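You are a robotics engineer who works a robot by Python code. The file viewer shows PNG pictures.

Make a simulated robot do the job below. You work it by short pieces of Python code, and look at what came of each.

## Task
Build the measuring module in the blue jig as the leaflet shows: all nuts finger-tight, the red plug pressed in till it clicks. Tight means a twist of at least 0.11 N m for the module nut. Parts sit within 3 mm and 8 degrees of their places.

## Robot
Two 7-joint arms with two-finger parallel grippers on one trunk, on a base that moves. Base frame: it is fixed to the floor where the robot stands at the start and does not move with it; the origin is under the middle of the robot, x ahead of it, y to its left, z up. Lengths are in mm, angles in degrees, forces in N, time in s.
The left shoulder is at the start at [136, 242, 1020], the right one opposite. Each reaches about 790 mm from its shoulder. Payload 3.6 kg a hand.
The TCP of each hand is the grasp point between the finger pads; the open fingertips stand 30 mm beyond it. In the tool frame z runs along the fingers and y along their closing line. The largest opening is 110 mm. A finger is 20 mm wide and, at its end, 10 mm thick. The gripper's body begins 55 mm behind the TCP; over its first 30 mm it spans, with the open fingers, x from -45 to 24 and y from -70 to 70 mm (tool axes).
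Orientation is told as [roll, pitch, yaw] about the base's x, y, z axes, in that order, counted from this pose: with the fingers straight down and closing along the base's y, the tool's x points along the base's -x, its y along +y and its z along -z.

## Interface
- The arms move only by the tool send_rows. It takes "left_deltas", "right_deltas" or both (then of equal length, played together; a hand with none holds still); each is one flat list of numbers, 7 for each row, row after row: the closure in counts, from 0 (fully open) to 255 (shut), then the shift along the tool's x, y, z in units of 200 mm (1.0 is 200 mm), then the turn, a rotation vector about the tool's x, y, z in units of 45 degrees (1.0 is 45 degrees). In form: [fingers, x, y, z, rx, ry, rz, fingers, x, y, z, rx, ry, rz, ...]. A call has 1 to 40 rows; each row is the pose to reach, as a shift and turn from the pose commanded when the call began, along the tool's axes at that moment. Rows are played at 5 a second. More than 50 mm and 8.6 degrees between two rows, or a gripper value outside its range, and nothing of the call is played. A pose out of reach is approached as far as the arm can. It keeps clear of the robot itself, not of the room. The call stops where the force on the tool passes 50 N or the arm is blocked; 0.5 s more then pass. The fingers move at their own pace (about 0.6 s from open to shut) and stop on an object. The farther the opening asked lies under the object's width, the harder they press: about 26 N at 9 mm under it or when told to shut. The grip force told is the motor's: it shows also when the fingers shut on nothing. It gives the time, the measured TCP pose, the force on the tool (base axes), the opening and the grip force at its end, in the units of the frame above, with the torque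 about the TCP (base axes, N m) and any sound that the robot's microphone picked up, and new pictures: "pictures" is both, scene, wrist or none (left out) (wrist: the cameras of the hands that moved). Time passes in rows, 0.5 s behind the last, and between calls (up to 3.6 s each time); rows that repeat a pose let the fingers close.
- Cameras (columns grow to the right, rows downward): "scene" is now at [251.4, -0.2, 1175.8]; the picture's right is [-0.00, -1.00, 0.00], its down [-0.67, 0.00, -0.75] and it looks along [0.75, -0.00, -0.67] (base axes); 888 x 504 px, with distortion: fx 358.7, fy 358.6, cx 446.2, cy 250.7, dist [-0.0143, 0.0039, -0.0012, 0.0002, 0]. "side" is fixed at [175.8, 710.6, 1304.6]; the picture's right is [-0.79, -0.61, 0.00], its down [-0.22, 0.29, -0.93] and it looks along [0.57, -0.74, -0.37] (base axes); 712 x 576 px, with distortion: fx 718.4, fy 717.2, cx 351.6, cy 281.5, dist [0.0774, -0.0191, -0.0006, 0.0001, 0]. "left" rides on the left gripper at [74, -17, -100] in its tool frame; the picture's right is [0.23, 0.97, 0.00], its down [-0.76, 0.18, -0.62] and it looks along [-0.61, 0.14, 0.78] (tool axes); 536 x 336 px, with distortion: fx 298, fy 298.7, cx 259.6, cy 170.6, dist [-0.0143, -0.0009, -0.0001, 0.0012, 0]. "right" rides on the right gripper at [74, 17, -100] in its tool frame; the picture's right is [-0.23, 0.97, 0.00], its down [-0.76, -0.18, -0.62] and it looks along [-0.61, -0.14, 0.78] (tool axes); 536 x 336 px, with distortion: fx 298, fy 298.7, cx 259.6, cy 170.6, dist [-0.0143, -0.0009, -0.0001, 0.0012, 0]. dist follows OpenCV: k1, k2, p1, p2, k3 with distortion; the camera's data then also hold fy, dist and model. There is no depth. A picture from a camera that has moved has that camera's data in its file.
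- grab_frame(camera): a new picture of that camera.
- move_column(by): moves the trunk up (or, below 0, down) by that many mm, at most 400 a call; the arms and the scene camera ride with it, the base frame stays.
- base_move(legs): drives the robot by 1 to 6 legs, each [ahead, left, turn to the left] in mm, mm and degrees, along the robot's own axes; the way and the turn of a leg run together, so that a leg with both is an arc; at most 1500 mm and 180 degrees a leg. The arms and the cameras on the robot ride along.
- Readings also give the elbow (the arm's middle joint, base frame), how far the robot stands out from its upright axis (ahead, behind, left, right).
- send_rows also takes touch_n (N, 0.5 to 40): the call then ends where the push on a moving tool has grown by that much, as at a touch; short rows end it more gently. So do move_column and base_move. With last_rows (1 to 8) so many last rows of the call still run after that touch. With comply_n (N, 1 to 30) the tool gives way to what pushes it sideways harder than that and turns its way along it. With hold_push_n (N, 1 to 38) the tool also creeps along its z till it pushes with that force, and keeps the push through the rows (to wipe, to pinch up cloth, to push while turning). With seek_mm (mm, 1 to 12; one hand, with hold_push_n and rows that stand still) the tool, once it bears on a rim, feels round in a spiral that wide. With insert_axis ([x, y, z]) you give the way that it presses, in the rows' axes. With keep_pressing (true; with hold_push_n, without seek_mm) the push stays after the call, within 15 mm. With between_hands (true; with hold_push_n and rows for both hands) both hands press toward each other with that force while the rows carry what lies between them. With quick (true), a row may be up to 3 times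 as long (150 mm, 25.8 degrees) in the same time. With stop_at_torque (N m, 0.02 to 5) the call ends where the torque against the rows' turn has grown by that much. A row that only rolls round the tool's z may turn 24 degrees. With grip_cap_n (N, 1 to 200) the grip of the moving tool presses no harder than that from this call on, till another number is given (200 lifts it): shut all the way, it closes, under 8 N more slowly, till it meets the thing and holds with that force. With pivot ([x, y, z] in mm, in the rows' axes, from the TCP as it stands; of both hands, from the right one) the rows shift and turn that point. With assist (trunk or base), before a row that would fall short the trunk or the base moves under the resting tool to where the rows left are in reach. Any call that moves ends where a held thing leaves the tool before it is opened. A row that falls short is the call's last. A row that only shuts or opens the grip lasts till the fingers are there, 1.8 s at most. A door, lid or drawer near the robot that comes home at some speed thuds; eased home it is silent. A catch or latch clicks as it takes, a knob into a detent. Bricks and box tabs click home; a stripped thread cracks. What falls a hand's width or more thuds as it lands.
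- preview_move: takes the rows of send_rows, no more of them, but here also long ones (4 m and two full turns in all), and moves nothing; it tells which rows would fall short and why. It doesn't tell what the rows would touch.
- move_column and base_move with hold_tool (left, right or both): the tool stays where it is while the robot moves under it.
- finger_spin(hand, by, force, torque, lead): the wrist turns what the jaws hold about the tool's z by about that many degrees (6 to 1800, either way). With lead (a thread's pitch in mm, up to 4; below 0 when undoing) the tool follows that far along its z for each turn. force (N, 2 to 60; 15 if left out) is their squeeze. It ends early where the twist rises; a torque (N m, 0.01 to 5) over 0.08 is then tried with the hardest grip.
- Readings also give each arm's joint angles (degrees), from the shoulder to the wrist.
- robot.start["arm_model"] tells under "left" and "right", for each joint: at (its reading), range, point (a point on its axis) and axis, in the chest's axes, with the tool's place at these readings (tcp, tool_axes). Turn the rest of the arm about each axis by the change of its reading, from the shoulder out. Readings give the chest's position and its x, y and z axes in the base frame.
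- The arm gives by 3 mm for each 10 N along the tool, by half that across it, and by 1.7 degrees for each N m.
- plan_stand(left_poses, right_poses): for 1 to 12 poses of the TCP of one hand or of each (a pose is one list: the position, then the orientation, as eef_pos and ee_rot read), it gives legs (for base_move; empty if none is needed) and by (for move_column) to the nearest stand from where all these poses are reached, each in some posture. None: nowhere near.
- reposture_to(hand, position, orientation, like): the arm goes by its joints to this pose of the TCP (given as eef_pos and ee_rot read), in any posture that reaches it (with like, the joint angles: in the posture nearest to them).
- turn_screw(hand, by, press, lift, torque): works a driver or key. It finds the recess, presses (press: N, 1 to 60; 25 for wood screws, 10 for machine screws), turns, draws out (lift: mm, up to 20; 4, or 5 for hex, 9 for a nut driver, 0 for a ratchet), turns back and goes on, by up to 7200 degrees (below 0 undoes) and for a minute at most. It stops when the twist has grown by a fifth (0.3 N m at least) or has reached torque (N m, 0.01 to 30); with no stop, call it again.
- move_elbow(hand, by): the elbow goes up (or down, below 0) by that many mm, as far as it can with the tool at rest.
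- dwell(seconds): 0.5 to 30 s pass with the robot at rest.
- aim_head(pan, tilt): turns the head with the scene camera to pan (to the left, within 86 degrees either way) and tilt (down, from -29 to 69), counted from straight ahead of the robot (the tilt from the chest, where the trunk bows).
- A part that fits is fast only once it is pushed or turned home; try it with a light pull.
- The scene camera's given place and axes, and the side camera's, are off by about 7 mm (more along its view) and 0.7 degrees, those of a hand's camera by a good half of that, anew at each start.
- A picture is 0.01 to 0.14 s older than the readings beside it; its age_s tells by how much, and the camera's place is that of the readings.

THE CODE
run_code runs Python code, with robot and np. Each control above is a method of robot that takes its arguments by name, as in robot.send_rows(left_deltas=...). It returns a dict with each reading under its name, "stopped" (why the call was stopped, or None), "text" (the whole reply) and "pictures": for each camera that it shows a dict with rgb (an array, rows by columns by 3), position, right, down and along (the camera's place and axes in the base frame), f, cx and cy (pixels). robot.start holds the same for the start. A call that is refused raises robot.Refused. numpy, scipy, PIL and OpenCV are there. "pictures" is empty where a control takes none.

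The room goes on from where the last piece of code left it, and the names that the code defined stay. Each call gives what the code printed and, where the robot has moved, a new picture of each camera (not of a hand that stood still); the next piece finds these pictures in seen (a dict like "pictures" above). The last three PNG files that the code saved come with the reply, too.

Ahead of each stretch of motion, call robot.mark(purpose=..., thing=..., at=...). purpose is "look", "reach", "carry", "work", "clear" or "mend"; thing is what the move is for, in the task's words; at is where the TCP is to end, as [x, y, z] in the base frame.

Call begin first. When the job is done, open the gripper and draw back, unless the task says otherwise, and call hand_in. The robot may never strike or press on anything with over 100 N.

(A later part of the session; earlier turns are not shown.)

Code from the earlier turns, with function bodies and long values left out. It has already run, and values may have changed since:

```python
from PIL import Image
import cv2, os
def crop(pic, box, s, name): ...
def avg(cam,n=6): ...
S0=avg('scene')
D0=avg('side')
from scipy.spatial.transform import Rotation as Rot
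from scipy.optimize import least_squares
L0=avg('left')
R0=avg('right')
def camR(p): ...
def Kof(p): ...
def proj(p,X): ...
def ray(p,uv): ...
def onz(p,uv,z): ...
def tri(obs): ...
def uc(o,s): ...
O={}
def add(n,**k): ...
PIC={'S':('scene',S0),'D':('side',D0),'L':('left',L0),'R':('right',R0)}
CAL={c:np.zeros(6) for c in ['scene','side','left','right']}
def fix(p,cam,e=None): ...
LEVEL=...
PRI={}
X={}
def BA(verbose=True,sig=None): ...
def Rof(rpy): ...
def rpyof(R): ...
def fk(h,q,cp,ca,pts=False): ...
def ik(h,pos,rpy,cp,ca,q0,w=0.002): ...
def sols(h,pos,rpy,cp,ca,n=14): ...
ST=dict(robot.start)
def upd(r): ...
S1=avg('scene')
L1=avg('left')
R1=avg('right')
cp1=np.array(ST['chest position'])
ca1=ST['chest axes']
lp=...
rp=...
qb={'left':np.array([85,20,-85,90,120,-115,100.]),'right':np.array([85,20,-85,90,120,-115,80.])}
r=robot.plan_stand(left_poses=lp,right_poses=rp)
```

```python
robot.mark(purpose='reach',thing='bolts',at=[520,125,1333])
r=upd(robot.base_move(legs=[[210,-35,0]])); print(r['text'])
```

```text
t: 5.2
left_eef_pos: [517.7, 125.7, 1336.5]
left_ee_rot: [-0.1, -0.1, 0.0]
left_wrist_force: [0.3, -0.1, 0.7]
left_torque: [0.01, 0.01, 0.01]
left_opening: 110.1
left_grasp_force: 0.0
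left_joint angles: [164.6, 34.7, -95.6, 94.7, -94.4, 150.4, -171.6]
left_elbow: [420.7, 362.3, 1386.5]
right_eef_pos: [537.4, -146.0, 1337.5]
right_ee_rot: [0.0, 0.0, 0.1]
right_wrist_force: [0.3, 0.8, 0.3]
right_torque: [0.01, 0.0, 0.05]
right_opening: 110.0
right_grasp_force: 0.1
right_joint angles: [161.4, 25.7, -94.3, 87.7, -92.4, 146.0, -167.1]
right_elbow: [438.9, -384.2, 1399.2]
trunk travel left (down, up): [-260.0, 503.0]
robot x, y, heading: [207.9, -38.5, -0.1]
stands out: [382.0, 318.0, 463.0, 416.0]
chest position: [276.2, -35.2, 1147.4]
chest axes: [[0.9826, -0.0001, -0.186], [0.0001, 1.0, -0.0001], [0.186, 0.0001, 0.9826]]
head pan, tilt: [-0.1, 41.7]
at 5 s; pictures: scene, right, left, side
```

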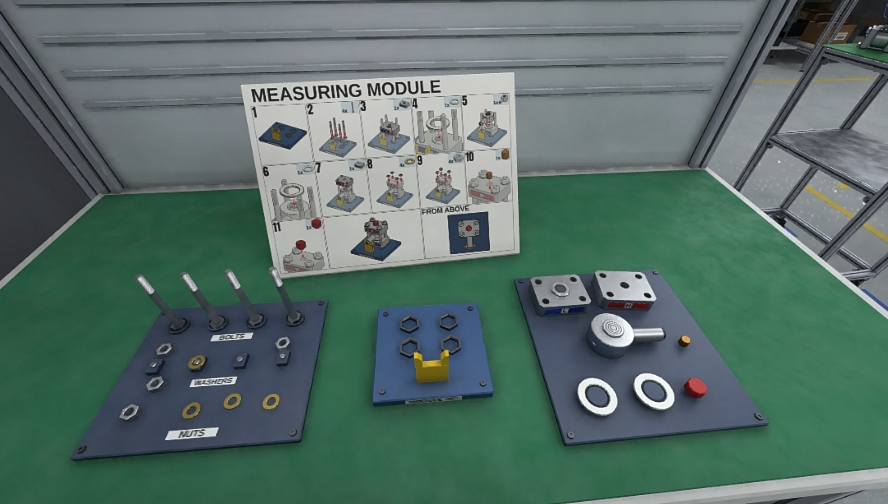

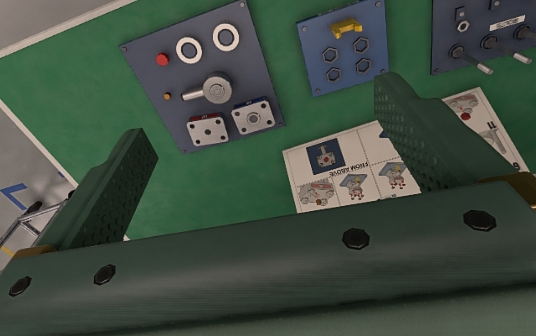

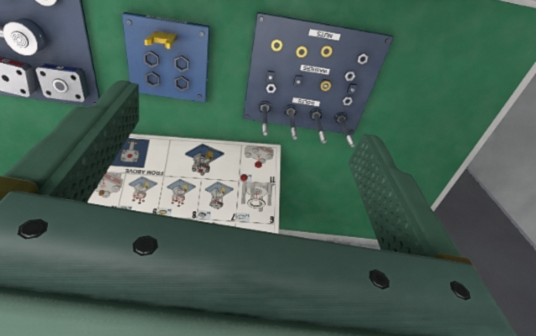

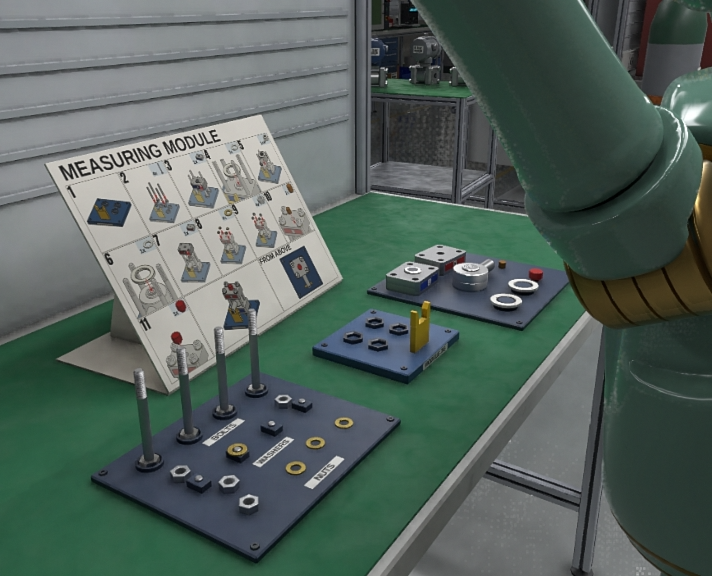

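```python
S2=avg('scene'); L2=avg('left'); R2=avg('right')
def ortho(q,c,half,s=8,hy=None):
    # top-down view at plane z=c[2]; image up=+x, right=-y
    hy=hy or half
    n=int(2*half*s); m=int(2*hy*s)
    xs=c[0]+half-(np.arange(n)+.5)/s; ys=c[1]+hy-(np.arange(m)+.5)/s
    G=np.stack(np.meshgrid(xs,ys,indexing='ij'),-1).reshape(-1,2)
    uv=proj(q,np.c_[G,np.full(len(G),c[2])]).astype(np.float32).reshape(n,m,2)
    return cv2.remap(q['rgb'],uv[...,0],uv[...,1],cv2.INTER_CUBIC)
def symc(q,c,r,rin=0,srch=3.,ch=None):
    s=4; half=r+srch+1; im=ortho(q,c,half,s).astype(np.float32)
    if ch is not None: im=ch(im)[...,None]
    n=im.shape[0]; k=int(r*s); yy,xx=np.mgrid[-k:k,-k:k]+.5; rr=np.hypot(yy,xx)/s; m=(rr<r)&(rr>=rin)
    def sc(d):
        pa=np.dstack([cv2.getRectSubPix(np.ascontiguousarray(im[...,j]),(2*k,2*k),(n/2-.5-d[1]*s,n/2-.5-d[0]*s)) for j in range(im.shape[2])])
        a=pa[m]; b=pa[::-1,::-1][m]; a=a-a.mean(0); b=b-b.mean(0)
        return -(a*b).sum()/((a*a).sum()+1e-6)
    g=np.arange(-srch,srch+.01,.5); best=min(((sc((a,b)),a,b) for a in g for b in g))
    from scipy.optimize import minimize
    o=minimize(sc,best[1:],method='Nelder-Mead',options=dict(xatol=.02,fatol=1e-5,initial_simplex=np.array([best[1:],[best[1]+.3,best[2]],[best[1],best[2]+.3]])))
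    return np.array([c[0]+o.x[0],c[1]+o.x[1],c[2]]),-o.fun
RAD={}
for n in ['w1','w2','w3','w4']: RAD[n]=12
for n in ['n1','n2','n3','n4']: RAD[n]=9
for n in ['g1','g2']: RAD[n]=21
for n in ['LBL','LBR','LFL','LFR','HBL','HBR','HFL','HFR','Hc']: RAD[n]=8
for n in ['kBL','kBR','kFL','kFR']: RAD[n]=13
def inview(q,c,m=12):
    uv=proj(q,c)[0]; h,w=q['rgb'].shape[:2]
    return m<uv[0]<w-m and m<uv[1]<h-m and (c-q['position'])@q['along']>0
def auto(key,cam,p,names=None,thr=.8,srch=3.):
    PIC[key]=(cam,p); q=fix(p,cam); out=[]
    for n in names or RAD:
        if not inview(q,X[n]): continue
        c,s=symc(q,X[n],RAD[n],srch=srch)
        out.append((n,(c-X[n])[:2].round(1).tolist(),round(s,2)))
        if s>thr: add(n,**{key:proj(q,c)[0]})
    print(key,out)
for k,c,p in [('S1','scene',S1),('S2','scene',S2),('L1','left',L1),('L2','left',L2),('R1','right',R1),('R2','right',R2)]: auto(k,c,p,thr=2)
crop(S2,(65,260,335,465),5.5,'a.png'); crop(S2,(505,260,775,450),5.5,'b.png'); crop(S2,(365,295,505,415),8,'c.png')
```

```text
S1 [('w1', [-0.2, -0.3], np.float64(0.6)), ('w2', [-0.9, -0.7], np.float64(0.72)), ('w3', [-0.1, -0.5], np.float64(0.73)), ('w4', [-0.1, -0.3], np.float64(0.82)), ('n1', [-0.3, -0.4], np.float64(0.9)), ('n2', [-0.4, -0.7], np.float64(0.8)), ('n3', [-0.8, -0.4], np.float64(0.88)), ('n4', [-0.9, -0.6], np.float64(0.94)), ('g1', [-0.4, -0.1], np.float64(0.99)), ('g2', [-0.4, 0.7], np.float64(0.99)), ('LBL', [-0.9, -0.3], np.float64(0.98)), ('LBR', [-1.0, 0.4], np.float64(0.96)), ('LFL', [-0.3, -0.3], np.float64(0.94)), ('LFR', [-0.6, 0.1], np.float64(0.97)), ('HBL', [-0.8, 0.2], np.float64(0.96)), ('HBR', [-0.8, 0.3], np.float64(0.98)), ('HFL', [-0.8, 0.1], np.float64(0.98)), ('HFR', [-1.1, 0.4], np.float64(0.98)), ('Hc', [-0.6, -0.1], np.float64(0.97)),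 ('kBL', [3.9, 1.9], np.float64(0.23)), ('kBR', [3.4, -5.2], np.float64(0.45)), ('kFL', [-3.0, 2.6], np.float64(0.17)), ('kFR', [1.0, 4.8], np.float64(0.57))]
S2 [('w1', [-0.5, 0.3], np.float64(0.58)), ('w2', [-0.7, 0.4], np.float64(0.86)), ('w3', [-0.4, 0.2], np.float64(0.89)), ('w4', [-0.4, 0.4], np.float64(0.91)), ('n1', [-0.6, 0.1], np.float64(0.87)), ('n2', [-1.0, -0.1], np.float64(0.87)), ('n3', [-1.1, 0.0], np.float64(0.79)), ('n4', [-1.0, -0.1], np.float64(0.92)), ('g1', [-0.7, 0.4], np.float64(0.99)), ('g2', [-0.7, 1.1], np.float64(0.99)), ('LBL', [-1.1, 0.3], np.float64(0.98)), ('LBR', [-1.5, 0.9], np.float64(0.97)), ('LFL', [-0.7, 0.1], np.float64(0.98)), ('LFR', [-0.9, 0.6], np.float64(0.98)), ('HBL', [-0.9, 0.6], np.float64(0.98)), ('HBR', [-1.0, 0.6], np.float64(0.99)), ('HFL', [-1.0, 0.3], np.float64(0.99)), ('HFR', [-1.2, 0.9], np.float64(0.99)), ('Hc', [-0.5, 0.2], np.float64(0.98)), ('kBL', [-4.7, -0.4], np.float64(0.69)), ('kBR', [-2.8, 2.8], np.float64(0.31)), ('kFL', [-2.7, 2.3], np.float64(0.33)), ('kFR', [-0.3, 0.0], np.float64(0.3))]
L1 [('w1', [1.1, -0.7], np.float64(0.85)), ('w2', [0.5, -0.9], np.float64(0.94)), ('w3', [0.9, -1.0], np.float64(0.97)), ('w4', [1.2, -1.0], np.float64(0.96)), ('n1', [0.5, -0.7], np.float64(0.96)), ('n2', [0.1, -0.8], np.float64(0.94)), ('n3', [0.1, -0.8], np.float64(0.9)), ('n4', [0.6, -1.2], np.float64(0.98)), ('g1', [2.4, -2.7], np.float64(0.99)), ('LBL', [2.9, 1.4], np.float64(0.5)), ('LBR', [5.6, 6.1], np.float64(0.93)), ('LFL', [2.9, 4.6], np.float64(0.47)), ('LFR', [-2.0, -3.0], np.float64(-0.16)), ('HBL', [-1.0, -2.5], np.float64(-0.58)), ('HFL', [1.0, 5.0], np.float64(-0.19)), ('Hc', [4.2, -3.5], np.float64(0.91)), ('kBL', [-2.6, -1.6], np.float64(0.7)), ('kBR', [-2.2, -0.7], np.float64(0.57)), ('kFL', [-2.1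, -1.1], np.float64(0.63)), ('kFR', [0.2, 1.5], np.float64(0.3))]
L2 [('w1', [-0.3, -0.4], np.float64(0.94)), ('w2', [-0.5, -0.5], np.float64(0.99)), ('w3', [-0.3, -0.6], np.float64(0.98)), ('w4', [-0.3, -0.6], np.float64(0.98)), ('n1', [-0.4, -0.4], np.float64(0.95)), ('n2', [-0.8, -0.8], np.float64(0.97)), ('n3', [-0.9, -0.7], np.float64(0.98)), ('n4', [-0.5, -0.8], np.float64(0.98)), ('LBL', [0.6, -1.9], np.float64(0.99)), ('LBR', [0.4, -1.7], np.float64(0.99)), ('LFL', [0.7, -2.1], np.float64(0.99)), ('LFR', [1.0, -1.9], np.float64(0.98)), ('HBL', [1.2, -2.4], np.float64(1.0)), ('HFL', [0.9, -2.5], np.float64(1.0)), ('kBL', [0.8, -1.3], np.float64(0.43)), ('kBR', [-1.9, 1.8], np.float64(0.53)), ('kFL', [0.9, -1.4], np.float64(0.56)), ('kFR', [-1.8, 1.6], np.float64(0.61))]
R1 [('w1', [0.7, 0.8], np.float64(0.64)), ('w2', [0.3, 0.3], np.float64(0.89)), ('w3', [0.7, 0.4], np.float64(0.89)), ('w4', [-1.9, 0.7], np.float64(0.37)), ('n1', [0.3, 0.3], np.float64(0.89)), ('n2', [0.1, 0.2], np.float64(0.9)), ('n3', [0.5, 0.6], np.float64(0.94)), ('n4', [3.4, -1.3], np.float64(0.35)), ('g1', [1.2, -0.3], np.float64(0.99)), ('g2', [1.0, -0.0], np.float64(0.98)), ('LBL', [1.9, -0.6], np.float64(0.97)), ('LBR', [1.9, -0.4], np.float64(0.99)), ('LFL', [2.0, -1.0], np.float64(0.96)), ('LFR', [1.9, -0.4], np.float64(0.97)), ('HBL', [2.3, -1.1], np.float64(0.96)), ('HBR', [2.1, -1.2], np.float64(0.98)), ('HFL', [2.3, -1.1], np.float64(0.93)), ('HFR', [1.8, -0.8], np.float64(0.97)), ('Hc', [2.6, -1.4], np.float64(0.99)), ('kBL', [-2.6, -0.8], np.float64(0.73)), ('kBR', [-2.3, -0.7], np.float64(0.73)), ('kFL', [3.6, 0.5], np.float64(0.31)), ('kFR', [-2.5, -1.2], np.float64(0.61))]
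R2 [('n4', [-0.6, -0.7], np.float64(0.94)), ('g1', [0.6, 0.5], np.float64(0.98)), ('g2', [0.7, 1.1], np.float64(0.99)), ('LBL', [0.2, 0.2], np.float64(0.97)), ('LBR', [0.2, 0.5], np.float64(0.99)), ('LFL', [0.4, -0.0], np.float64(0.99)), ('LFR', [0.4, 0.4], np.float64(0.99)), ('HBL', [0.8, 0.2], np.float64(0.99)), ('HBR', [0.9, 0.1], np.float64(0.99)), ('HFL', [0.7, 0.1], np.float64(0.99)), ('HFR', [0.5, 0.4], np.float64(0.98)), ('Hc', [1.3, -0.1], np.float64(0.98)), ('kBL', [0.7, 0.4], np.float64(0.5)), ('kBR', [1.0, 0.4], np.float64(0.52)), ('kFL', [0.7, 0.1], np.float64(0.62)), ('kFR', [0.8, 0.1], np.float64(0.67))]
at 5 s; pictures: a.png, b.png, c.png
```

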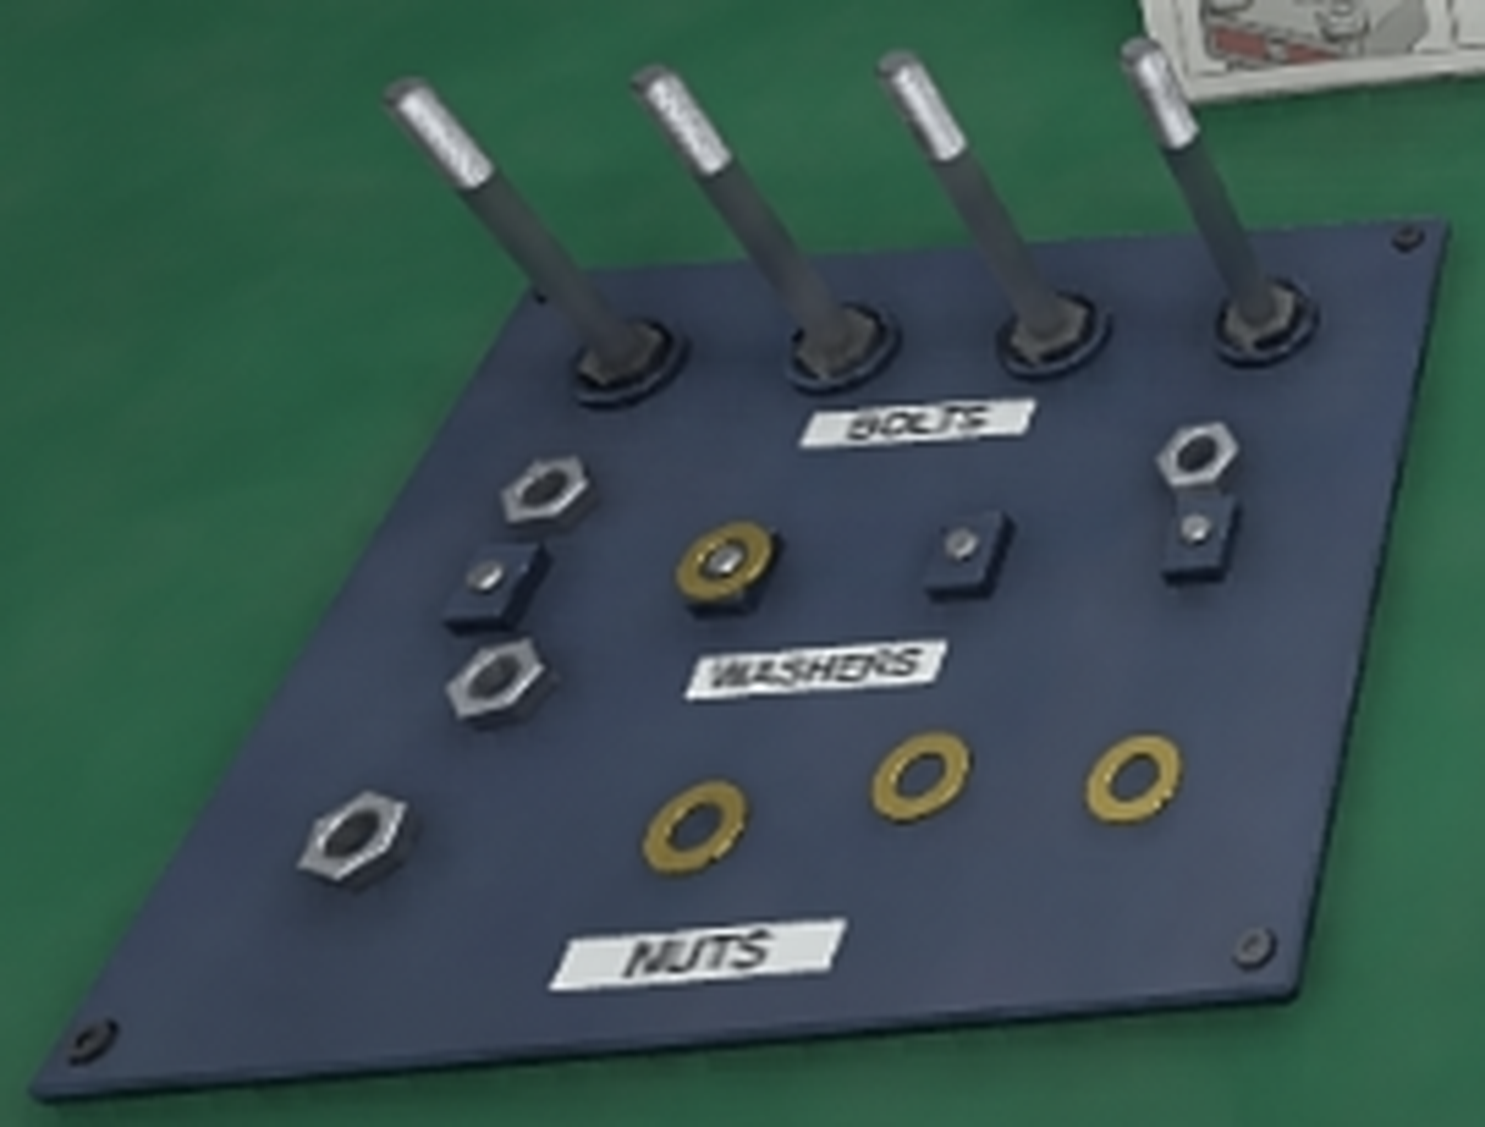

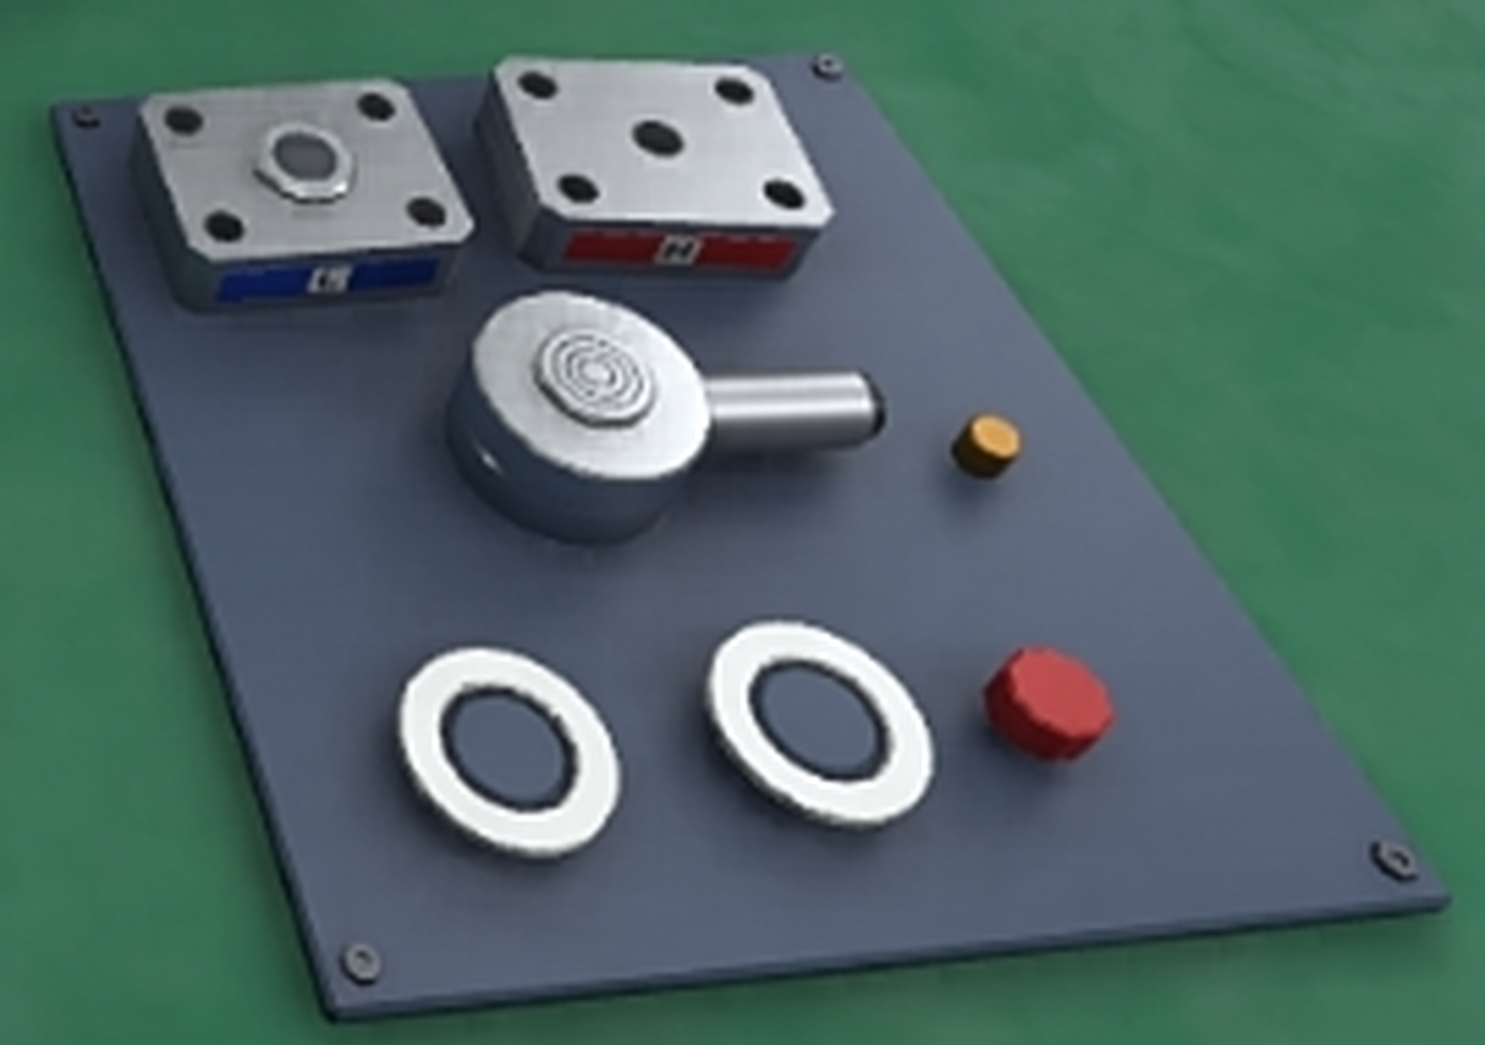

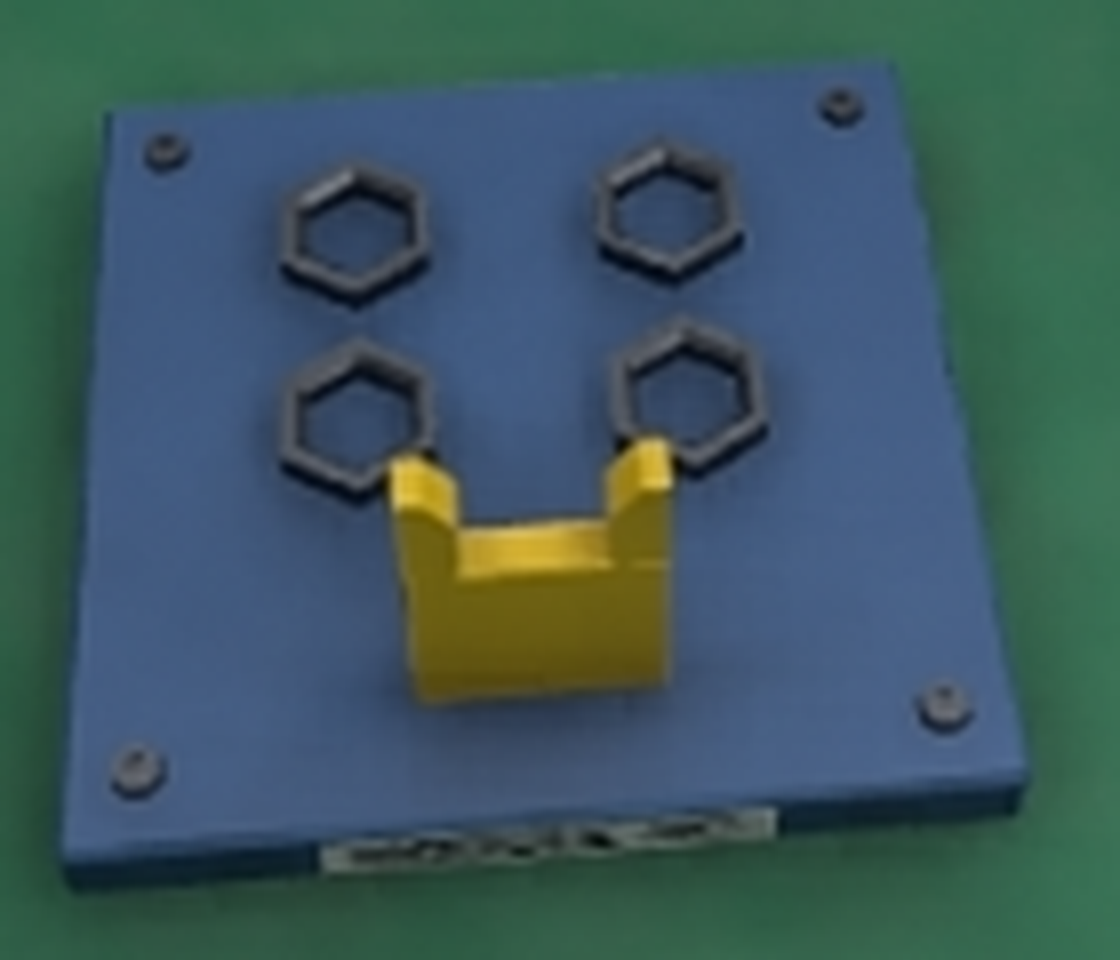

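```python
from scipy.sparse import lil_matrix
for n in ['kBL','kBR','kFL','kFR']: RAD.pop(n)
def auto(key,cam,p,names=None,thr=.85,srch=3.,lim=3.6):
    PIC[key]=(cam,p); q=fix(p,cam); out=[]
    for n in names or RAD:
        if not inview(q,X[n]): continue
        c,s=symc(q,X[n],RAD[n],srch=srch)
        ok=s>thr and np.hypot(*(c-X[n])[:2])<lim
        out.append(f"{n}{(c-X[n])[:2].round(1).tolist()}{s:.2f}{'' if ok else 'X'}")
        if ok: add(n,**{key:proj(q,c)[0]})
    print(key,' '.join(out))
import io,contextlib
with contextlib.redirect_stdout(io.StringIO()):
  for k,c,p in [('S','scene',S0),('D','side',D0),('L','left',L0),('R','right',R0),('S1','scene',S1),('S2','scene',S2),('L1','left',L1),('L2','left',L2),('R1','right',R1),('R2','right',R2)]:
    auto(k,c,p,names=[n for n in RAD if k in O[n]] if len(k)==1 else None)
a=uc((65,260),5.5); b=uc((505,260),5.5); c=uc((365,295),8)
for n,v in dict(b1=(406,93),b2=(652,80),b3=(897,66),b4=(1139,51),ltFL=(91,1039),ltFR=(1254,945),ltBR=(1408,236),p1=(485,575),p3=(962,543),p4=(1195,527)).items(): add(n,S2=a(*v))
for n,v in dict(rtBL=(86,114),rtFL=(362,961),rtFR=(1396,858),cell=(597,373),plug=(1053,690),filt=(996,433)).items(): add(n,S2=b(*v))
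for n,v in dict(jBL=(166,149),jBR=(842,103),jFL=(137,768),jFR=(945,702),kBL=(355,226),kBR=(668,205),kFL=(357,412),kFR=(689,391),fkL=(408,472),fkR=(653,452)).items(): add(n,S2=c(*v))
PE={}
def BA(verbose=True,sig=None):
    sig=sig or {}
    names=[n for n in O if len(O[n])>=2 or n in PRI]; cams=list(CAL); ix={n:i for i,n in enumerate(names)}
    byp={k:[n for n in names if k in O[n]] for k in PIC}; keys=[k for k in PIC if byp[k]]
    o=24+6*len(keys)
    x0=np.r_[np.concatenate([CAL[c] for c in cams]),np.concatenate([PE.get(k,np.zeros(6)) for k in keys]),np.concatenate([X[n] if n in X else (tri([(fix(PIC[k][1],PIC[k][0]),uv) for k,uv in O[n].items()])[0] if len(O[n])>1 else PRI[n][0]) for n in names])]
    obs={k:np.array([O[n][k] for n in byp[k]]) for k in keys}; idx={k:[ix[n] for n in byp[k]] for k in keys}
    def res(x,rep=False):
        e={c:x[6*i:6*i+6] for i,c in enumerate(cams)}; Pn=x[o:].reshape(-1,3); r=[]
        for j,k in enumerate(keys):
            c,p=PIC[k]; pe=x[24+6*j:30+6*j]
            d=proj(fix(p,c,e[c]+pe),Pn[idx[k]])-obs[k]
            if rep: print(k,'rms',np.sqrt((d**2).mean()).round(2),pe,[(n,np.round(q,1).tolist()) for n,q in zip(byp[k],d) if np.hypot(*q)>0.9])
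            r.append(d.ravel()/sig.get(k,0.3)); r.append(pe/np.array([.25,.25,.25,.06,.06,.06]))
        for c in cams:
            s=0.55 if c in('left','right') else 1
            r.append(e[c]/(np.array([4,4,6,.45,.45,.45])*s))
        for g in LEVEL:
            z=Pn[[ix[n] for n in g if n in ix],2]; r.append((z-z.mean())/0.15)
        for n,(m,s) in PRI.items(): r.append((Pn[ix[n]]-m)/s)
        return np.concatenate(r)
    s=least_squares(res,x0,loss='soft_l1',f_scale=2,max_nfev=15,x_scale='jac')
    for i,c in enumerate(cams): CAL[c]=s.x[6*i:6*i+6]
    for j,k in enumerate(keys): PE[k]=s.x[24+6*j:30+6*j]
    for n in names: X[n]=s.x[o+3*ix[n]:o+3+3*ix[n]]
    if verbose:
        res(s.x,True); print(CAL)
def Q(k): c,p=PIC[k]; return fix(p,c,CAL[c]+PE.get(k,0))
import time; t=time.time(); BA(); print(time.time()-t)
print({n:X[n].round(1).tolist() for n in X})
def mont(ims,name,cols=4):
    h=max(i.shape[0] for i in ims); w=max(i.shape[1] for i in ims); rows=-(-len(ims)//cols)
    M=np.zeros((rows*(h+4),cols*(w+4),3),np.uint8)
    for j,i in enumerate(ims): M[(j//cols)*(h+4):(j//cols)*(h+4)+i.shape[0],(j%cols)*(w+4):(j%cols)*(w+4)+i.shape[1]]=i
    Image.fromarray(M).save(name)
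def gam(i,g=.6): return (255*(i/255.)**g).astype(np.uint8)
mont([gam(ortho(Q(k),np.r_[X[b][:2],873],16,11)) for k in('S2','D','S') for b in('b1','b2','b3','b4')],'a.png')
```

```text
S rms 0.14 [-0.02 -0.    0.05 -0.02 -0.01 -0.  ] []
D rms 0.19 [ 0.01 -0.01 -0.   -0.    0.    0.01] [('b2', [-0.1, -1.2])]
L rms 0.24 [-0.03  0.02 -0.12 -0.01 -0.04 -0.09] []
R rms 0.25 [ 0.    0.02 -0.07 -0.04  0.02 -0.02] []
S1 rms 0.05 [-0.01  0.02 -0.06 -0.02  0.    0.01] []
S2 rms 0.15 [ 0.03 -0.01  0.01  0.03  0.01 -0.01] []
L1 rms 0.06 [ 0.05 -0.04 -0.    0.03  0.04  0.01] []
L2 rms 0.06 [-0.01  0.01  0.11 -0.03  0.01  0.04] []
R1 rms 0.08 [ 0.06 -0.05  0.2   0.04 -0.    0.01] []
R2 rms 0.1 [-0.06  0.05 -0.09 -0.01 -0.03  0.02] []
{'scene': array([ 1.25,  2.76, -0.38, -0.51,  0.17, -0.04]), 'side': array([ 3.12, -2.02, -1.76, -0.29,  0.17,  0.32]), 'left': array([ 1.58, -0.37, -1.18, -0.28,  0.26, -0.38]), 'right': array([ 0.12,  1.66,  4.18, -0.17, -0.16,  0.26])}
7.008805274963379
{'ltFL': [538.6, 370.2, 868.1], 'ltFR': [557.9, 138.7, 868.1], 'ltBL': [730.3, 386.4, 868.1], 'b1': [705.2, 350.2, 972.1], 'b2': [709.3, 295.4, 972.0], 'b3': [713.8, 240.2, 972.1], 'b4': [718.6, 185.1, 972.2], 'n1': [577.7, 338.1, 874.3], 'n2': [613.7, 328.6, 874.3], 'n3': [663.4, 345.6, 874.3], 'n4': [673.9, 186.8, 874.3], 'w1': [642.9, 289.6, 876.1], 'w2': [582.3, 268.9, 868.5], 'w3': [594.1, 224.5, 868.5], 'w4': [593.6, 176.4, 868.5], 'p1': [638.0, 344.3, 876.8], 'p3': [647.3, 234.4, 876.8], 'p4': [651.9, 179.9, 876.5], 'jBL': [724.6, 51.1, 873.9], 'jBR': [735.0, -74.8, 873.9], 'jFL': [604.5, 41.0, 873.9], 'jFR': [615.1, -84.9, 873.8], 'kBL': [704.3, 14.2, 877.4], 'kBR': [708.7, -41.8, 877.4], 'kFL': [665.4, 11.1, 877.4], 'fkL': [620.7, -3.3, 931.0], 'fkR': [623.1, -38.6, 931.1], 'rtBL': [795.8, -161.2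, 868.0], 'rtFL': [553.8, -181.2, 868.1], 'rtFR': [573.2, -412.9, 868.1], 'LBL': [772.4, -182.0, 890.6], 'LBR': [777.5, -237.9, 890.6], 'LFL': [733.5, -185.5, 890.6], 'LFR': [738.5, -241.4, 890.6], 'HBL': [785.8, -287.1, 890.6], 'HBR': [783.2, -343.1, 890.6], 'HFL': [746.8, -285.2, 890.6], 'HFR': [744.1, -341.3, 890.6], 'Hc': [764.9, -314.1, 890.6], 'cell': [678.8, -263.5, 900.3], 'g1': [595.3, -222.2, 878.3], 'g2': [601.0, -293.9, 878.5], 'plug': [604.2, -345.9, 883.6], 'filt': [676.1, -371.8, 877.3], 'ltBR': [749.5, 154.6, 868.1], 'kFR': [669.8, -45.1, 877.3]}
at 5 s; pictures: a.png
```

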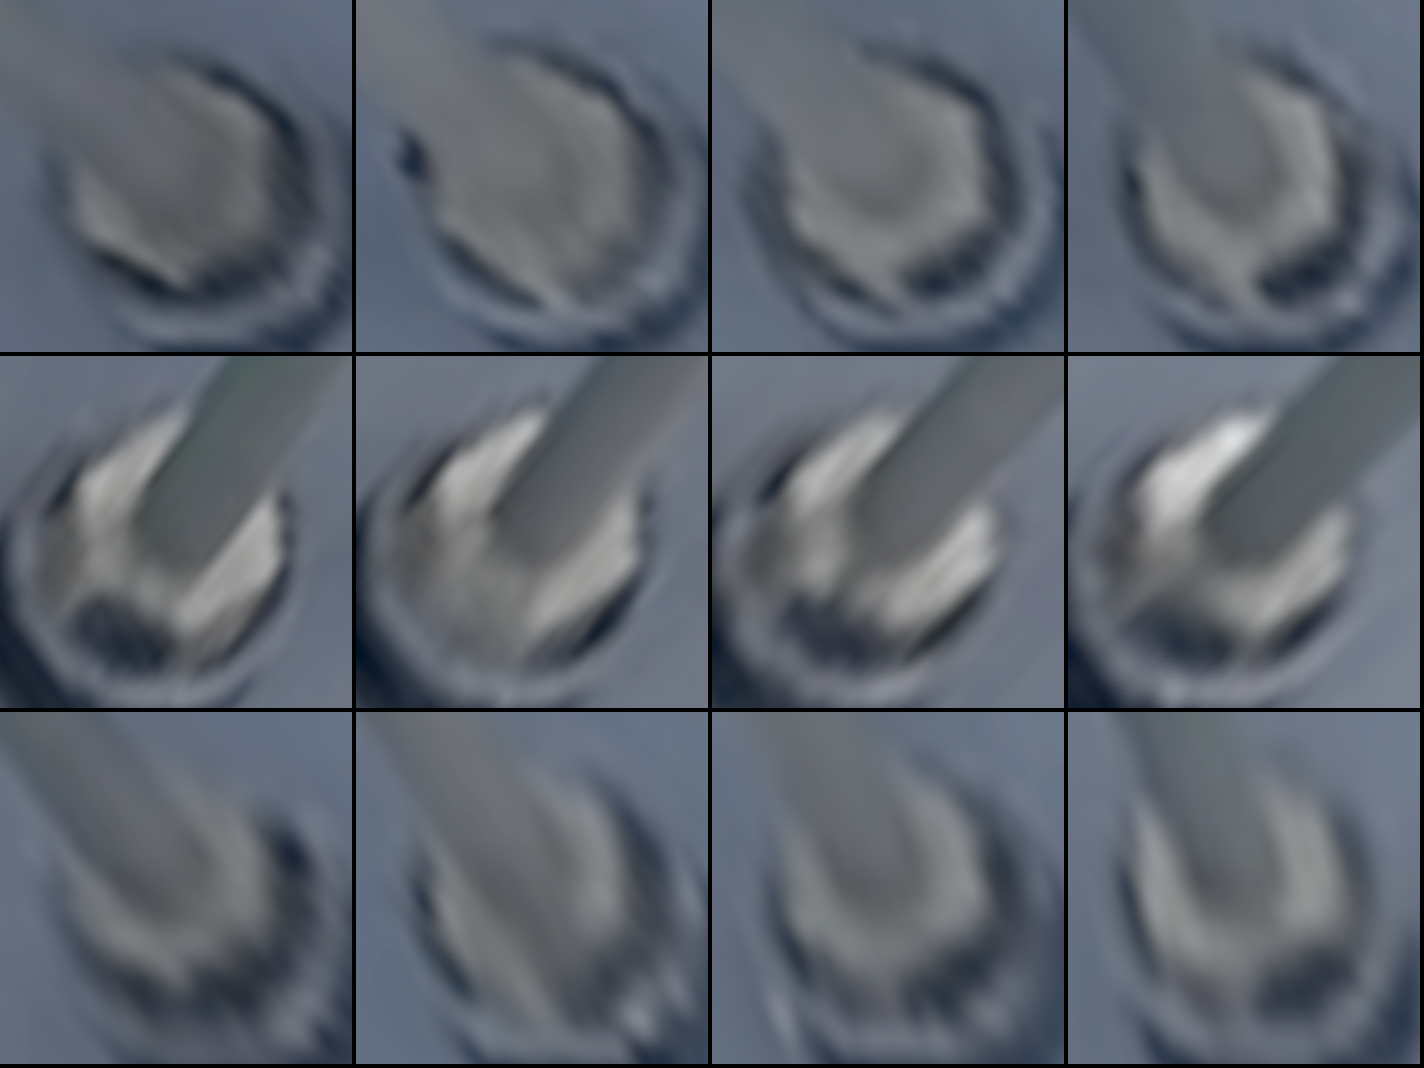

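```python
def chest(): return np.array(ST['chest position']),ST['chest axes']
def simpath(h,q0,q1):
    for t in np.linspace(0,1,11):
        q=np.array(q0)*(1-t)+np.array(q1)*t; p,R,J=fk(h,q,*chest(),True)
        print(round(t,1),p.round(0),R[:,2].round(2),'elbow',J[3].round(0),'wrist',J[5].round(0))
tgt=np.array([716,185,1075.])
q1,e=ik('left',tgt,[0,0,4.7],*chest(),np.array([115,35,-90,90,140,-125,100.])); print(q1,e)
simpath('left',ST['left_joint angles'],q1)
tg2=np.array([740,-212,1020.])
q2,e=ik('right',tg2,[0,0,5],*chest(),np.array([110,35,-90,90,135,-120,95.])); print(q2,e)
simpath('right',ST['right_joint angles'],q2)
```

```text
[ 116.65   43.79  -89.86   97.89  146.01 -123.5   102.85] 1.6567149197895374e-05
0.0 [ 518.  126. 1337.] [ 0. -0. -1.] elbow [ 418.  360. 1388.] wrist [ 517.  126. 1527.]
0.1 [ 534.   80. 1326.] [-0.06 -0.28 -0.96] elbow [ 436.  364. 1375.] wrist [ 546.  132. 1509.]
0.2 [ 539.   21. 1343.] [-0.18 -0.62 -0.76] elbow [ 453.  369. 1360.] wrist [ 573.  138. 1488.]
0.3 [ 555.  -25. 1391.] [-0.23 -0.89 -0.39] elbow [ 469.  373. 1345.] wrist [ 598.  144. 1466.]
0.4 [ 607.  -39. 1448.] [-0.08 -1.    0.03] elbow [ 483.  377. 1328.] wrist [ 622.  150. 1441.]
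0.5 [ 693.  -19. 1470.] [ 0.26 -0.92  0.29] elbow [ 496.  381. 1310.] wrist [ 643.  156. 1415.]
0.6 [ 785.   23. 1430.] [ 0.65 -0.73  0.22] elbow [ 506.  385. 1291.] wrist [ 662.  162. 1388.]
0.7 [ 840.   70. 1333.] [ 0.85 -0.52 -0.13] elbow [ 515.  389. 1272.] wrist [ 680.  167. 1359.]
0.8 [ 836.  111. 1218.] [ 0.74 -0.33 -0.58] elbow [ 522.  393. 1252.] wrist [ 694.  173. 1328.]
0.9 [ 782.  148. 1126.] [ 0.4  -0.16 -0.9 ] elbow [ 528.  397. 1232.] wrist [ 706.  179. 1297.]
1.0 [ 716.  185. 1075.] [ 0.  0. -1.] elbow [ 531.  401. 1211.] wrist [ 716.  185. 1265.]
[ 107.76   36.26  -88.04   93.37  135.8  -117.9    92.24] 7.509926179187452e-06
0.0 [ 538. -146. 1339.] [ 0. -0. -1.] elbow [ 441. -386. 1399.] wrist [ 538. -146. 1529.]
0.1 [ 554.  -99. 1325.] [-0.09  0.28 -0.96] elbow [ 463. -391. 1383.] wrist [ 570. -153. 1506.]
0.2 [ 560.  -42. 1337.] [-0.21  0.61 -0.76] elbow [ 483. -397. 1365.] wrist [ 600. -159. 1481.]
0.3 [ 580.    2. 1378.] [-0.25  0.88 -0.4 ] elbow [ 501. -402. 1345.] wrist [ 628. -166. 1453.]
0.4 [ 634.   17. 1424.] [-0.1   0.99  0.  ] elbow [ 516. -407. 1324.] wrist [ 653. -172. 1423.]
0.5 [ 720.   -0. 1438.] [0.24 0.94 0.24] elbow [ 530. -413. 1301.] wrist [ 675. -179. 1391.]
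0.6 [ 811.  -39. 1392.] [0.61 0.77 0.18] elbow [ 541. -418. 1277.] wrist [ 695. -186. 1358.]
0.7 [ 866.  -86. 1293.] [ 0.82  0.56 -0.15] elbow [ 550. -423. 1253.] wrist [ 711. -192. 1322.]
0.8 [ 862. -131. 1175.] [ 0.73  0.36 -0.58] elbow [ 557. -428. 1228.] wrist [ 724. -199. 1286.]
0.9 [ 810. -172. 1077.] [ 0.4   0.17 -0.9 ] elbow [ 560. -433. 1203.] wrist [ 734. -205. 1248.]
1.0 [ 740. -212. 1020.] [ 0. -0. -1.] elbow [ 562. -438. 1178.] wrist [ 740. -212. 1210.]
at 5 s; pictures: none, as the robot has not moved
```

```python
def scan(h,p,yaw):
    out=[]
    for j3 in(-70,-90,-110):
        q0=np.array([95,30,j3,90,-110,110,-140 if abs(yaw)<50 else -140+abs(yaw)])
        q,e=ik(h,np.array(p,float),[0,0,yaw],*chest(),q0); out.append(f"{q.round(0).astype(int).tolist()} e{e:.0f}")
    print(h,p,yaw,' | '.join(out))
for p,y in [([705,350,970],5),([705,350,970],35),([718,185,970],5),([718,185,1050],5),([663,345,900],5),([674,187,900],5),([643,290,900],5),([578,338,900],30),([708,-42,990],5),([665,11,1000],5)]: scan('left',p,y)
for p,y in [([755,-212,905],5),([765,-314,905],-3),([765,-314,1030],-3),([595,-222,905],0),([604,-346,905],0),([676,-372,905],0),([679,-263,905],-90),([687,-15,1040],5),([687,-15,940],-175)]: scan('right',p,y)
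```

```text
left [705, 350, 970] 5 [142, 56, -145, 99, -94, 82, -170] e1 | [142, 56, -145, 99, -94, 82, -170] e1 | [142, 56, -145, 99, -94, 82, -170] e1
left [705, 350, 970] 35 [99, 66, -85, 99, -128, 115, -150] e0 | [105, 66, -93, 99, -124, 111, -148] e0 | [113, 66, -103, 99, -119, 106, -146] e0
left [718, 185, 970] 5 [101, 46, -88, 102, -126, 113, -156] e0 | [106, 45, -94, 102, -121, 108, -153] e0 | [111, 45, -101, 102, -115, 102, -151] e0
left [718, 185, 1050] 5 [114, 44, -91, 99, -120, 119, -160] e0 | [116, 44, -94, 99, -117, 117, -159] e0 | [121, 44, -100, 99, -112, 112, -157] e0
left [663, 345, 900] 5 [89, 72, -86, 109, -127, 102, -170] e0 | [105, 72, -105, 109, -121, 95, -166] e0 | [108, 71, -108, 109, -120, 93, -166] e0
left [674, 187, 900] 5 [92, 50, -89, 112, -130, 105, -146] e0 | [99, 50, -98, 112, -125, 98, -142] e0 | [103, 50, -103, 112, -122, 95, -141] e0
left [643, 290, 900] 5 [88, 69, -85, 118, -130, 104, -159] e0 | [100, 69, -99, 118, -125, 97, -155] e0 | [105, 68, -106, 118, -122, 95, -154] e0
left [578, 338, 900] 30 [82, 85, -82, 128, -128, 100, -137] e0 | [92, 85, -93, 128, -127, 98, -136] e0 | [103, 84, -103, 128, -126, 97, -136] e0
left [708, -42, 990] 5 [104, 9, -88, 85, -125, 114, -137] e0 | [107, 9, -91, 85, -119, 110, -135] e0 | [110, 9, -95, 85, -114, 105, -134] e0
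left [665, 11, 1000] 5 [104, 21, -85, 103, -125, 117, -132] e0 | [107, 21, -89, 103, -120, 112, -130] e0 | [111, 21, -93, 103, -115, 107, -128] e0
right [755, -212, 905] 5 [98, 35, -95, 90, -124, 101, -161] e0 | [104, 34, -104, 90, -115, 93, -158] e0 | [105, 34, -106, 90, -113, 92, -157] e0
right [765, -314, 905] -3 [100, 46, -98, 88, -120, 98, -165] e0 | [109, 44, -112, 88, -109, 88, -162] e0 | [109, 44, -112, 88, -109, 89, -162] e0
right [765, -314, 1030] -3 [128, 42, -118, 86, -100, 100, -170] e0 | [129, 42, -119, 86, -99, 99, -170] e0 | [130, 42, -121, 86, -98, 98, -170] e0
right [595, -222, 905] 0 [89, 51, -88, 130, -135, 109, -136] e0 | [100, 50, -99, 130, -127, 99, -130] e0 | [102, 50, -102, 130, -126, 97, -129] e0
right [604, -346, 905] 0 [87, 72, -84, 127, -131, 105, -158] e0 | [100, 72, -99, 127, -127, 99, -155] e0 | [106, 72, -106, 127, -125, 96, -153] e0
right [676, -372, 905] 0 [94, 66, -91, 109, -126, 102, -168] e0 | [105, 65, -105, 109, -120, 95, -165] e0 | [109, 65, -109, 109, -118, 93, -164] e0
right [679, -263, 905] -90 [93, 51, -89, 111, -130, 105, -62] e0 | [98, 51, -96, 111, -125, 100, -60] e0 | [104, 50, -103, 111, -120, 95, -57] e0
right [687, -15, 1040] 5 [111, 8, -87, 86, -119, 116, -145] e0 | [113, 8, -90, 86, -115, 113, -144] e0 | [115, 8, -92, 86, -112, 111, -143] e0
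right [687, -15, 940] -175 [98, 8, -89, 88, -128, 110, 40] e0 | [101, 8, -93, 88, -123, 105, 42] e0 | [104, 8, -97, 88, -118, 101, 44] e0
at 5 s; pictures: none, as the robot has not moved
```

```python
G={'left':110.,'right':110.}   # commanded opening
def cnt(o): return float(np.clip(255*(1-o/110.),0,255))
def pose(h): return np.array(ST[h+'_eef_pos'],float),np.array(ST[h+'_ee_rot'],float)
def W(p,yaw=None,g=None,v=44,r=25,rp=(0,0)): return dict(p=np.array(p,float),yaw=yaw,g=g,v=v,r=r,rp=rp)
def plan(h,wps,acc=16.,wmax=8.0):
    p0,e0=pose(h)
    y1=next((w['yaw'] for w in wps if w['yaw'] is not None),None)
    if h=='right' and e0[2]>90: e0[2]-=360
    if h=='left' and e0[2]<-90: e0[2]+=360
    K=[np.r_[p0,e0,G[h]]]
    for w in wps: K.append(np.r_[w['p'],w['rp'],K[-1][5] if w['yaw'] is None else w['yaw'],K[-1][6] if w['g'] is None else w['g']])
    K=np.array(K); L=np.linalg.norm(np.diff(K[:,:3],axis=0),axis=1)+1e-6
    pts=[K[0]]; vs=[wps[0]['v']]; cur=K[0]
    for i,w in enumerate(wps):
        e=K[i+1]
        if i<len(wps)-1 and w['r']>0:
            a=min(w['r'],L[i]*(.95 if i==0 else .5)); b=min(w['r'],L[i+1]*.5)
            A=e+(K[i]-e)*a/L[i]; B=e+(K[i+2]-e)*b/L[i+1]
            for t in np.linspace(0,1,61)[1:]: pts.append(cur+(A-cur)*t); vs.append(w['v'])
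            for t in np.linspace(0,1,41)[1:]: pts.append((1-t)**2*A+2*t*(1-t)*e+t*t*B); vs.append(min(30,w['v']*(1-t)+wps[i+1]['v']*t))
            cur=B
        else:
            for t in np.linspace(0,1,61)[1:]: pts.append(cur+(e-cur)*t); vs.append(w['v'])
            cur=e
    pts=np.array(pts); vs=np.array(vs,float)
    d=np.diff(pts,axis=0); ds=np.maximum(np.linalg.norm(d[:,:3],axis=1),np.linalg.norm(d[:,3:6],axis=1)*vs[1:]/wmax)+1e-9
    v=vs.copy(); v[0]=min(v[0],4); v[-1]=min(v[-1],2.5)
    for i in range(1,len(v)): v[i]=min(v[i],np.sqrt(v[i-1]**2+2*acc*ds[i-1]))
    for i in range(len(v)-2,-1,-1): v[i]=min(v[i],np.sqrt(v[i+1]**2+2*acc*ds[i]))
    T=np.r_[0,np.cumsum(ds/((v[1:]+v[:-1])/2))]; n=max(1,int(np.ceil(T[-1])))
    return np.stack([np.interp(np.linspace(0,T[-1],n+1)[1:],T,pts[:,j]) for j in range(7)],1)
def torows(h,P):
    p0,e0=pose(h); R0=Rof(e0); out=[]
    for k in P:
        out+= [cnt(k[6])]+list(R0.T@(k[:3]-p0)/200)+list(np.degrees(Rot.from_matrix(R0.T@Rof(k[3:6])).as_rotvec())/45)
    return [float(x) for x in out]
def brief(r,h):
    extra=[l for l in r['text'].split('\n') if not l.startswith(('left_','right_','t:','trunk','robot x','stands','chest','head'))]
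    print(f"t={r.get('t')} {h} pos {r[h+'_eef_pos']} rot {r[h+'_ee_rot']} F {r[h+'_wrist_force']} T {r[h+'_torque']} open {r[h+'_opening']} grip {r[h+'_grasp_force']} q {np.round(r[h+'_joint angles']).astype(int).tolist()} stopped={r['stopped']}",*extra)
def go(h,wps,hold=0,prev=False,**kw):
    P=plan(h,wps)
    if hold: P=np.r_[P,np.repeat(P[-1:],hold,0)]
    rows=torows(h,P)
    if prev: print(len(P),'rows',robot.preview_move(**{h+'_deltas':rows})['text']); return
    r=upd(robot.send_rows(**{h+'_deltas':rows},**kw)); G[h]=P[-1,6]; brief(r,h); return r
def rel(h,rows,**kw):
    # rows: (opening, base shift xyz[, yaw change]) from the commanded pose
    R0=Rof(pose(h)[1]); out=[]
    for k in rows:
        dy=k[2] if len(k)>2 else 0
        out+=[cnt(k[0])]+list(R0.T@np.array(k[1],float)/200)+list(R0.T@np.array([0,0,dy])/45)
    r=upd(robot.send_rows(**{h+'_deltas':[float(x) for x in out]},**kw)); G[h]=rows[-1][0]; brief(r,h); return r
def grip(h,o,**kw): return rel(h,[(o,[0,0,0])],**kw)
def mark(pu,th,at): robot.mark(purpose=pu,thing=th,at=[float(round(x,1)) for x in at])
w=[W([718.6,185.1,1075],35,34,r=50),W([718.6,185.1,1015],35,34)]
go('left',w,prev=True)
```

```text
13 rows every row is in reach
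at 5 s; pictures: scene, side
```

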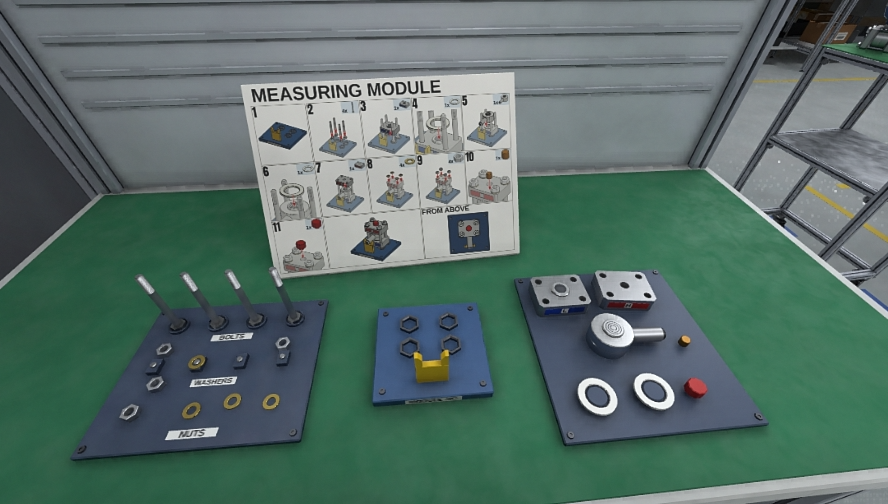

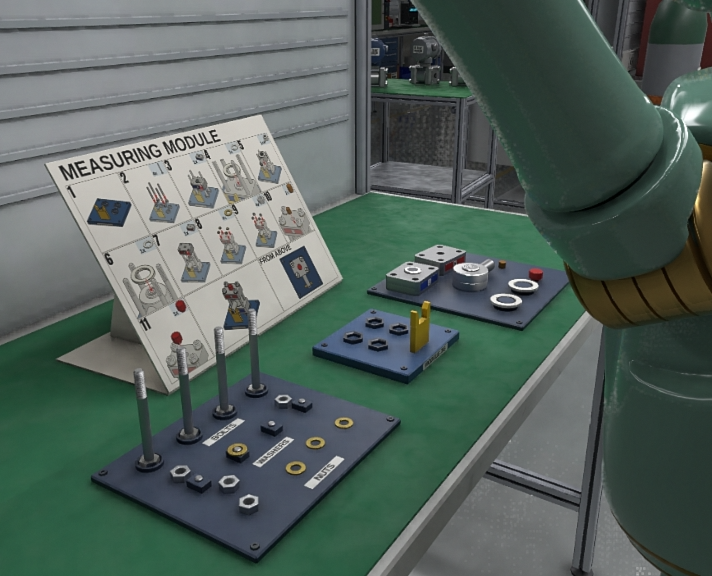

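```python
mark('reach','bolt',[718.6,185.1,1015])
r=go('left',w)
L3=avg('left'); crop(L3,(0,0,536,336),2.7,'a.png')
```

```text
t=8.8 left pos [718.0, 184.5, 1015.0] rot [0.1, 0.2, 35.1] F [0.1, -0.4, 0.1] T [-0.04, 0.01, -0.01] open 33.9 grip 0.0 q [118, 44, -102, 100, -111, 107, -124] stopped=None left joints allow a turn about the tool's z of: [50.0, -320.0]
at 9 s; pictures: scene, left, side, a.png
```

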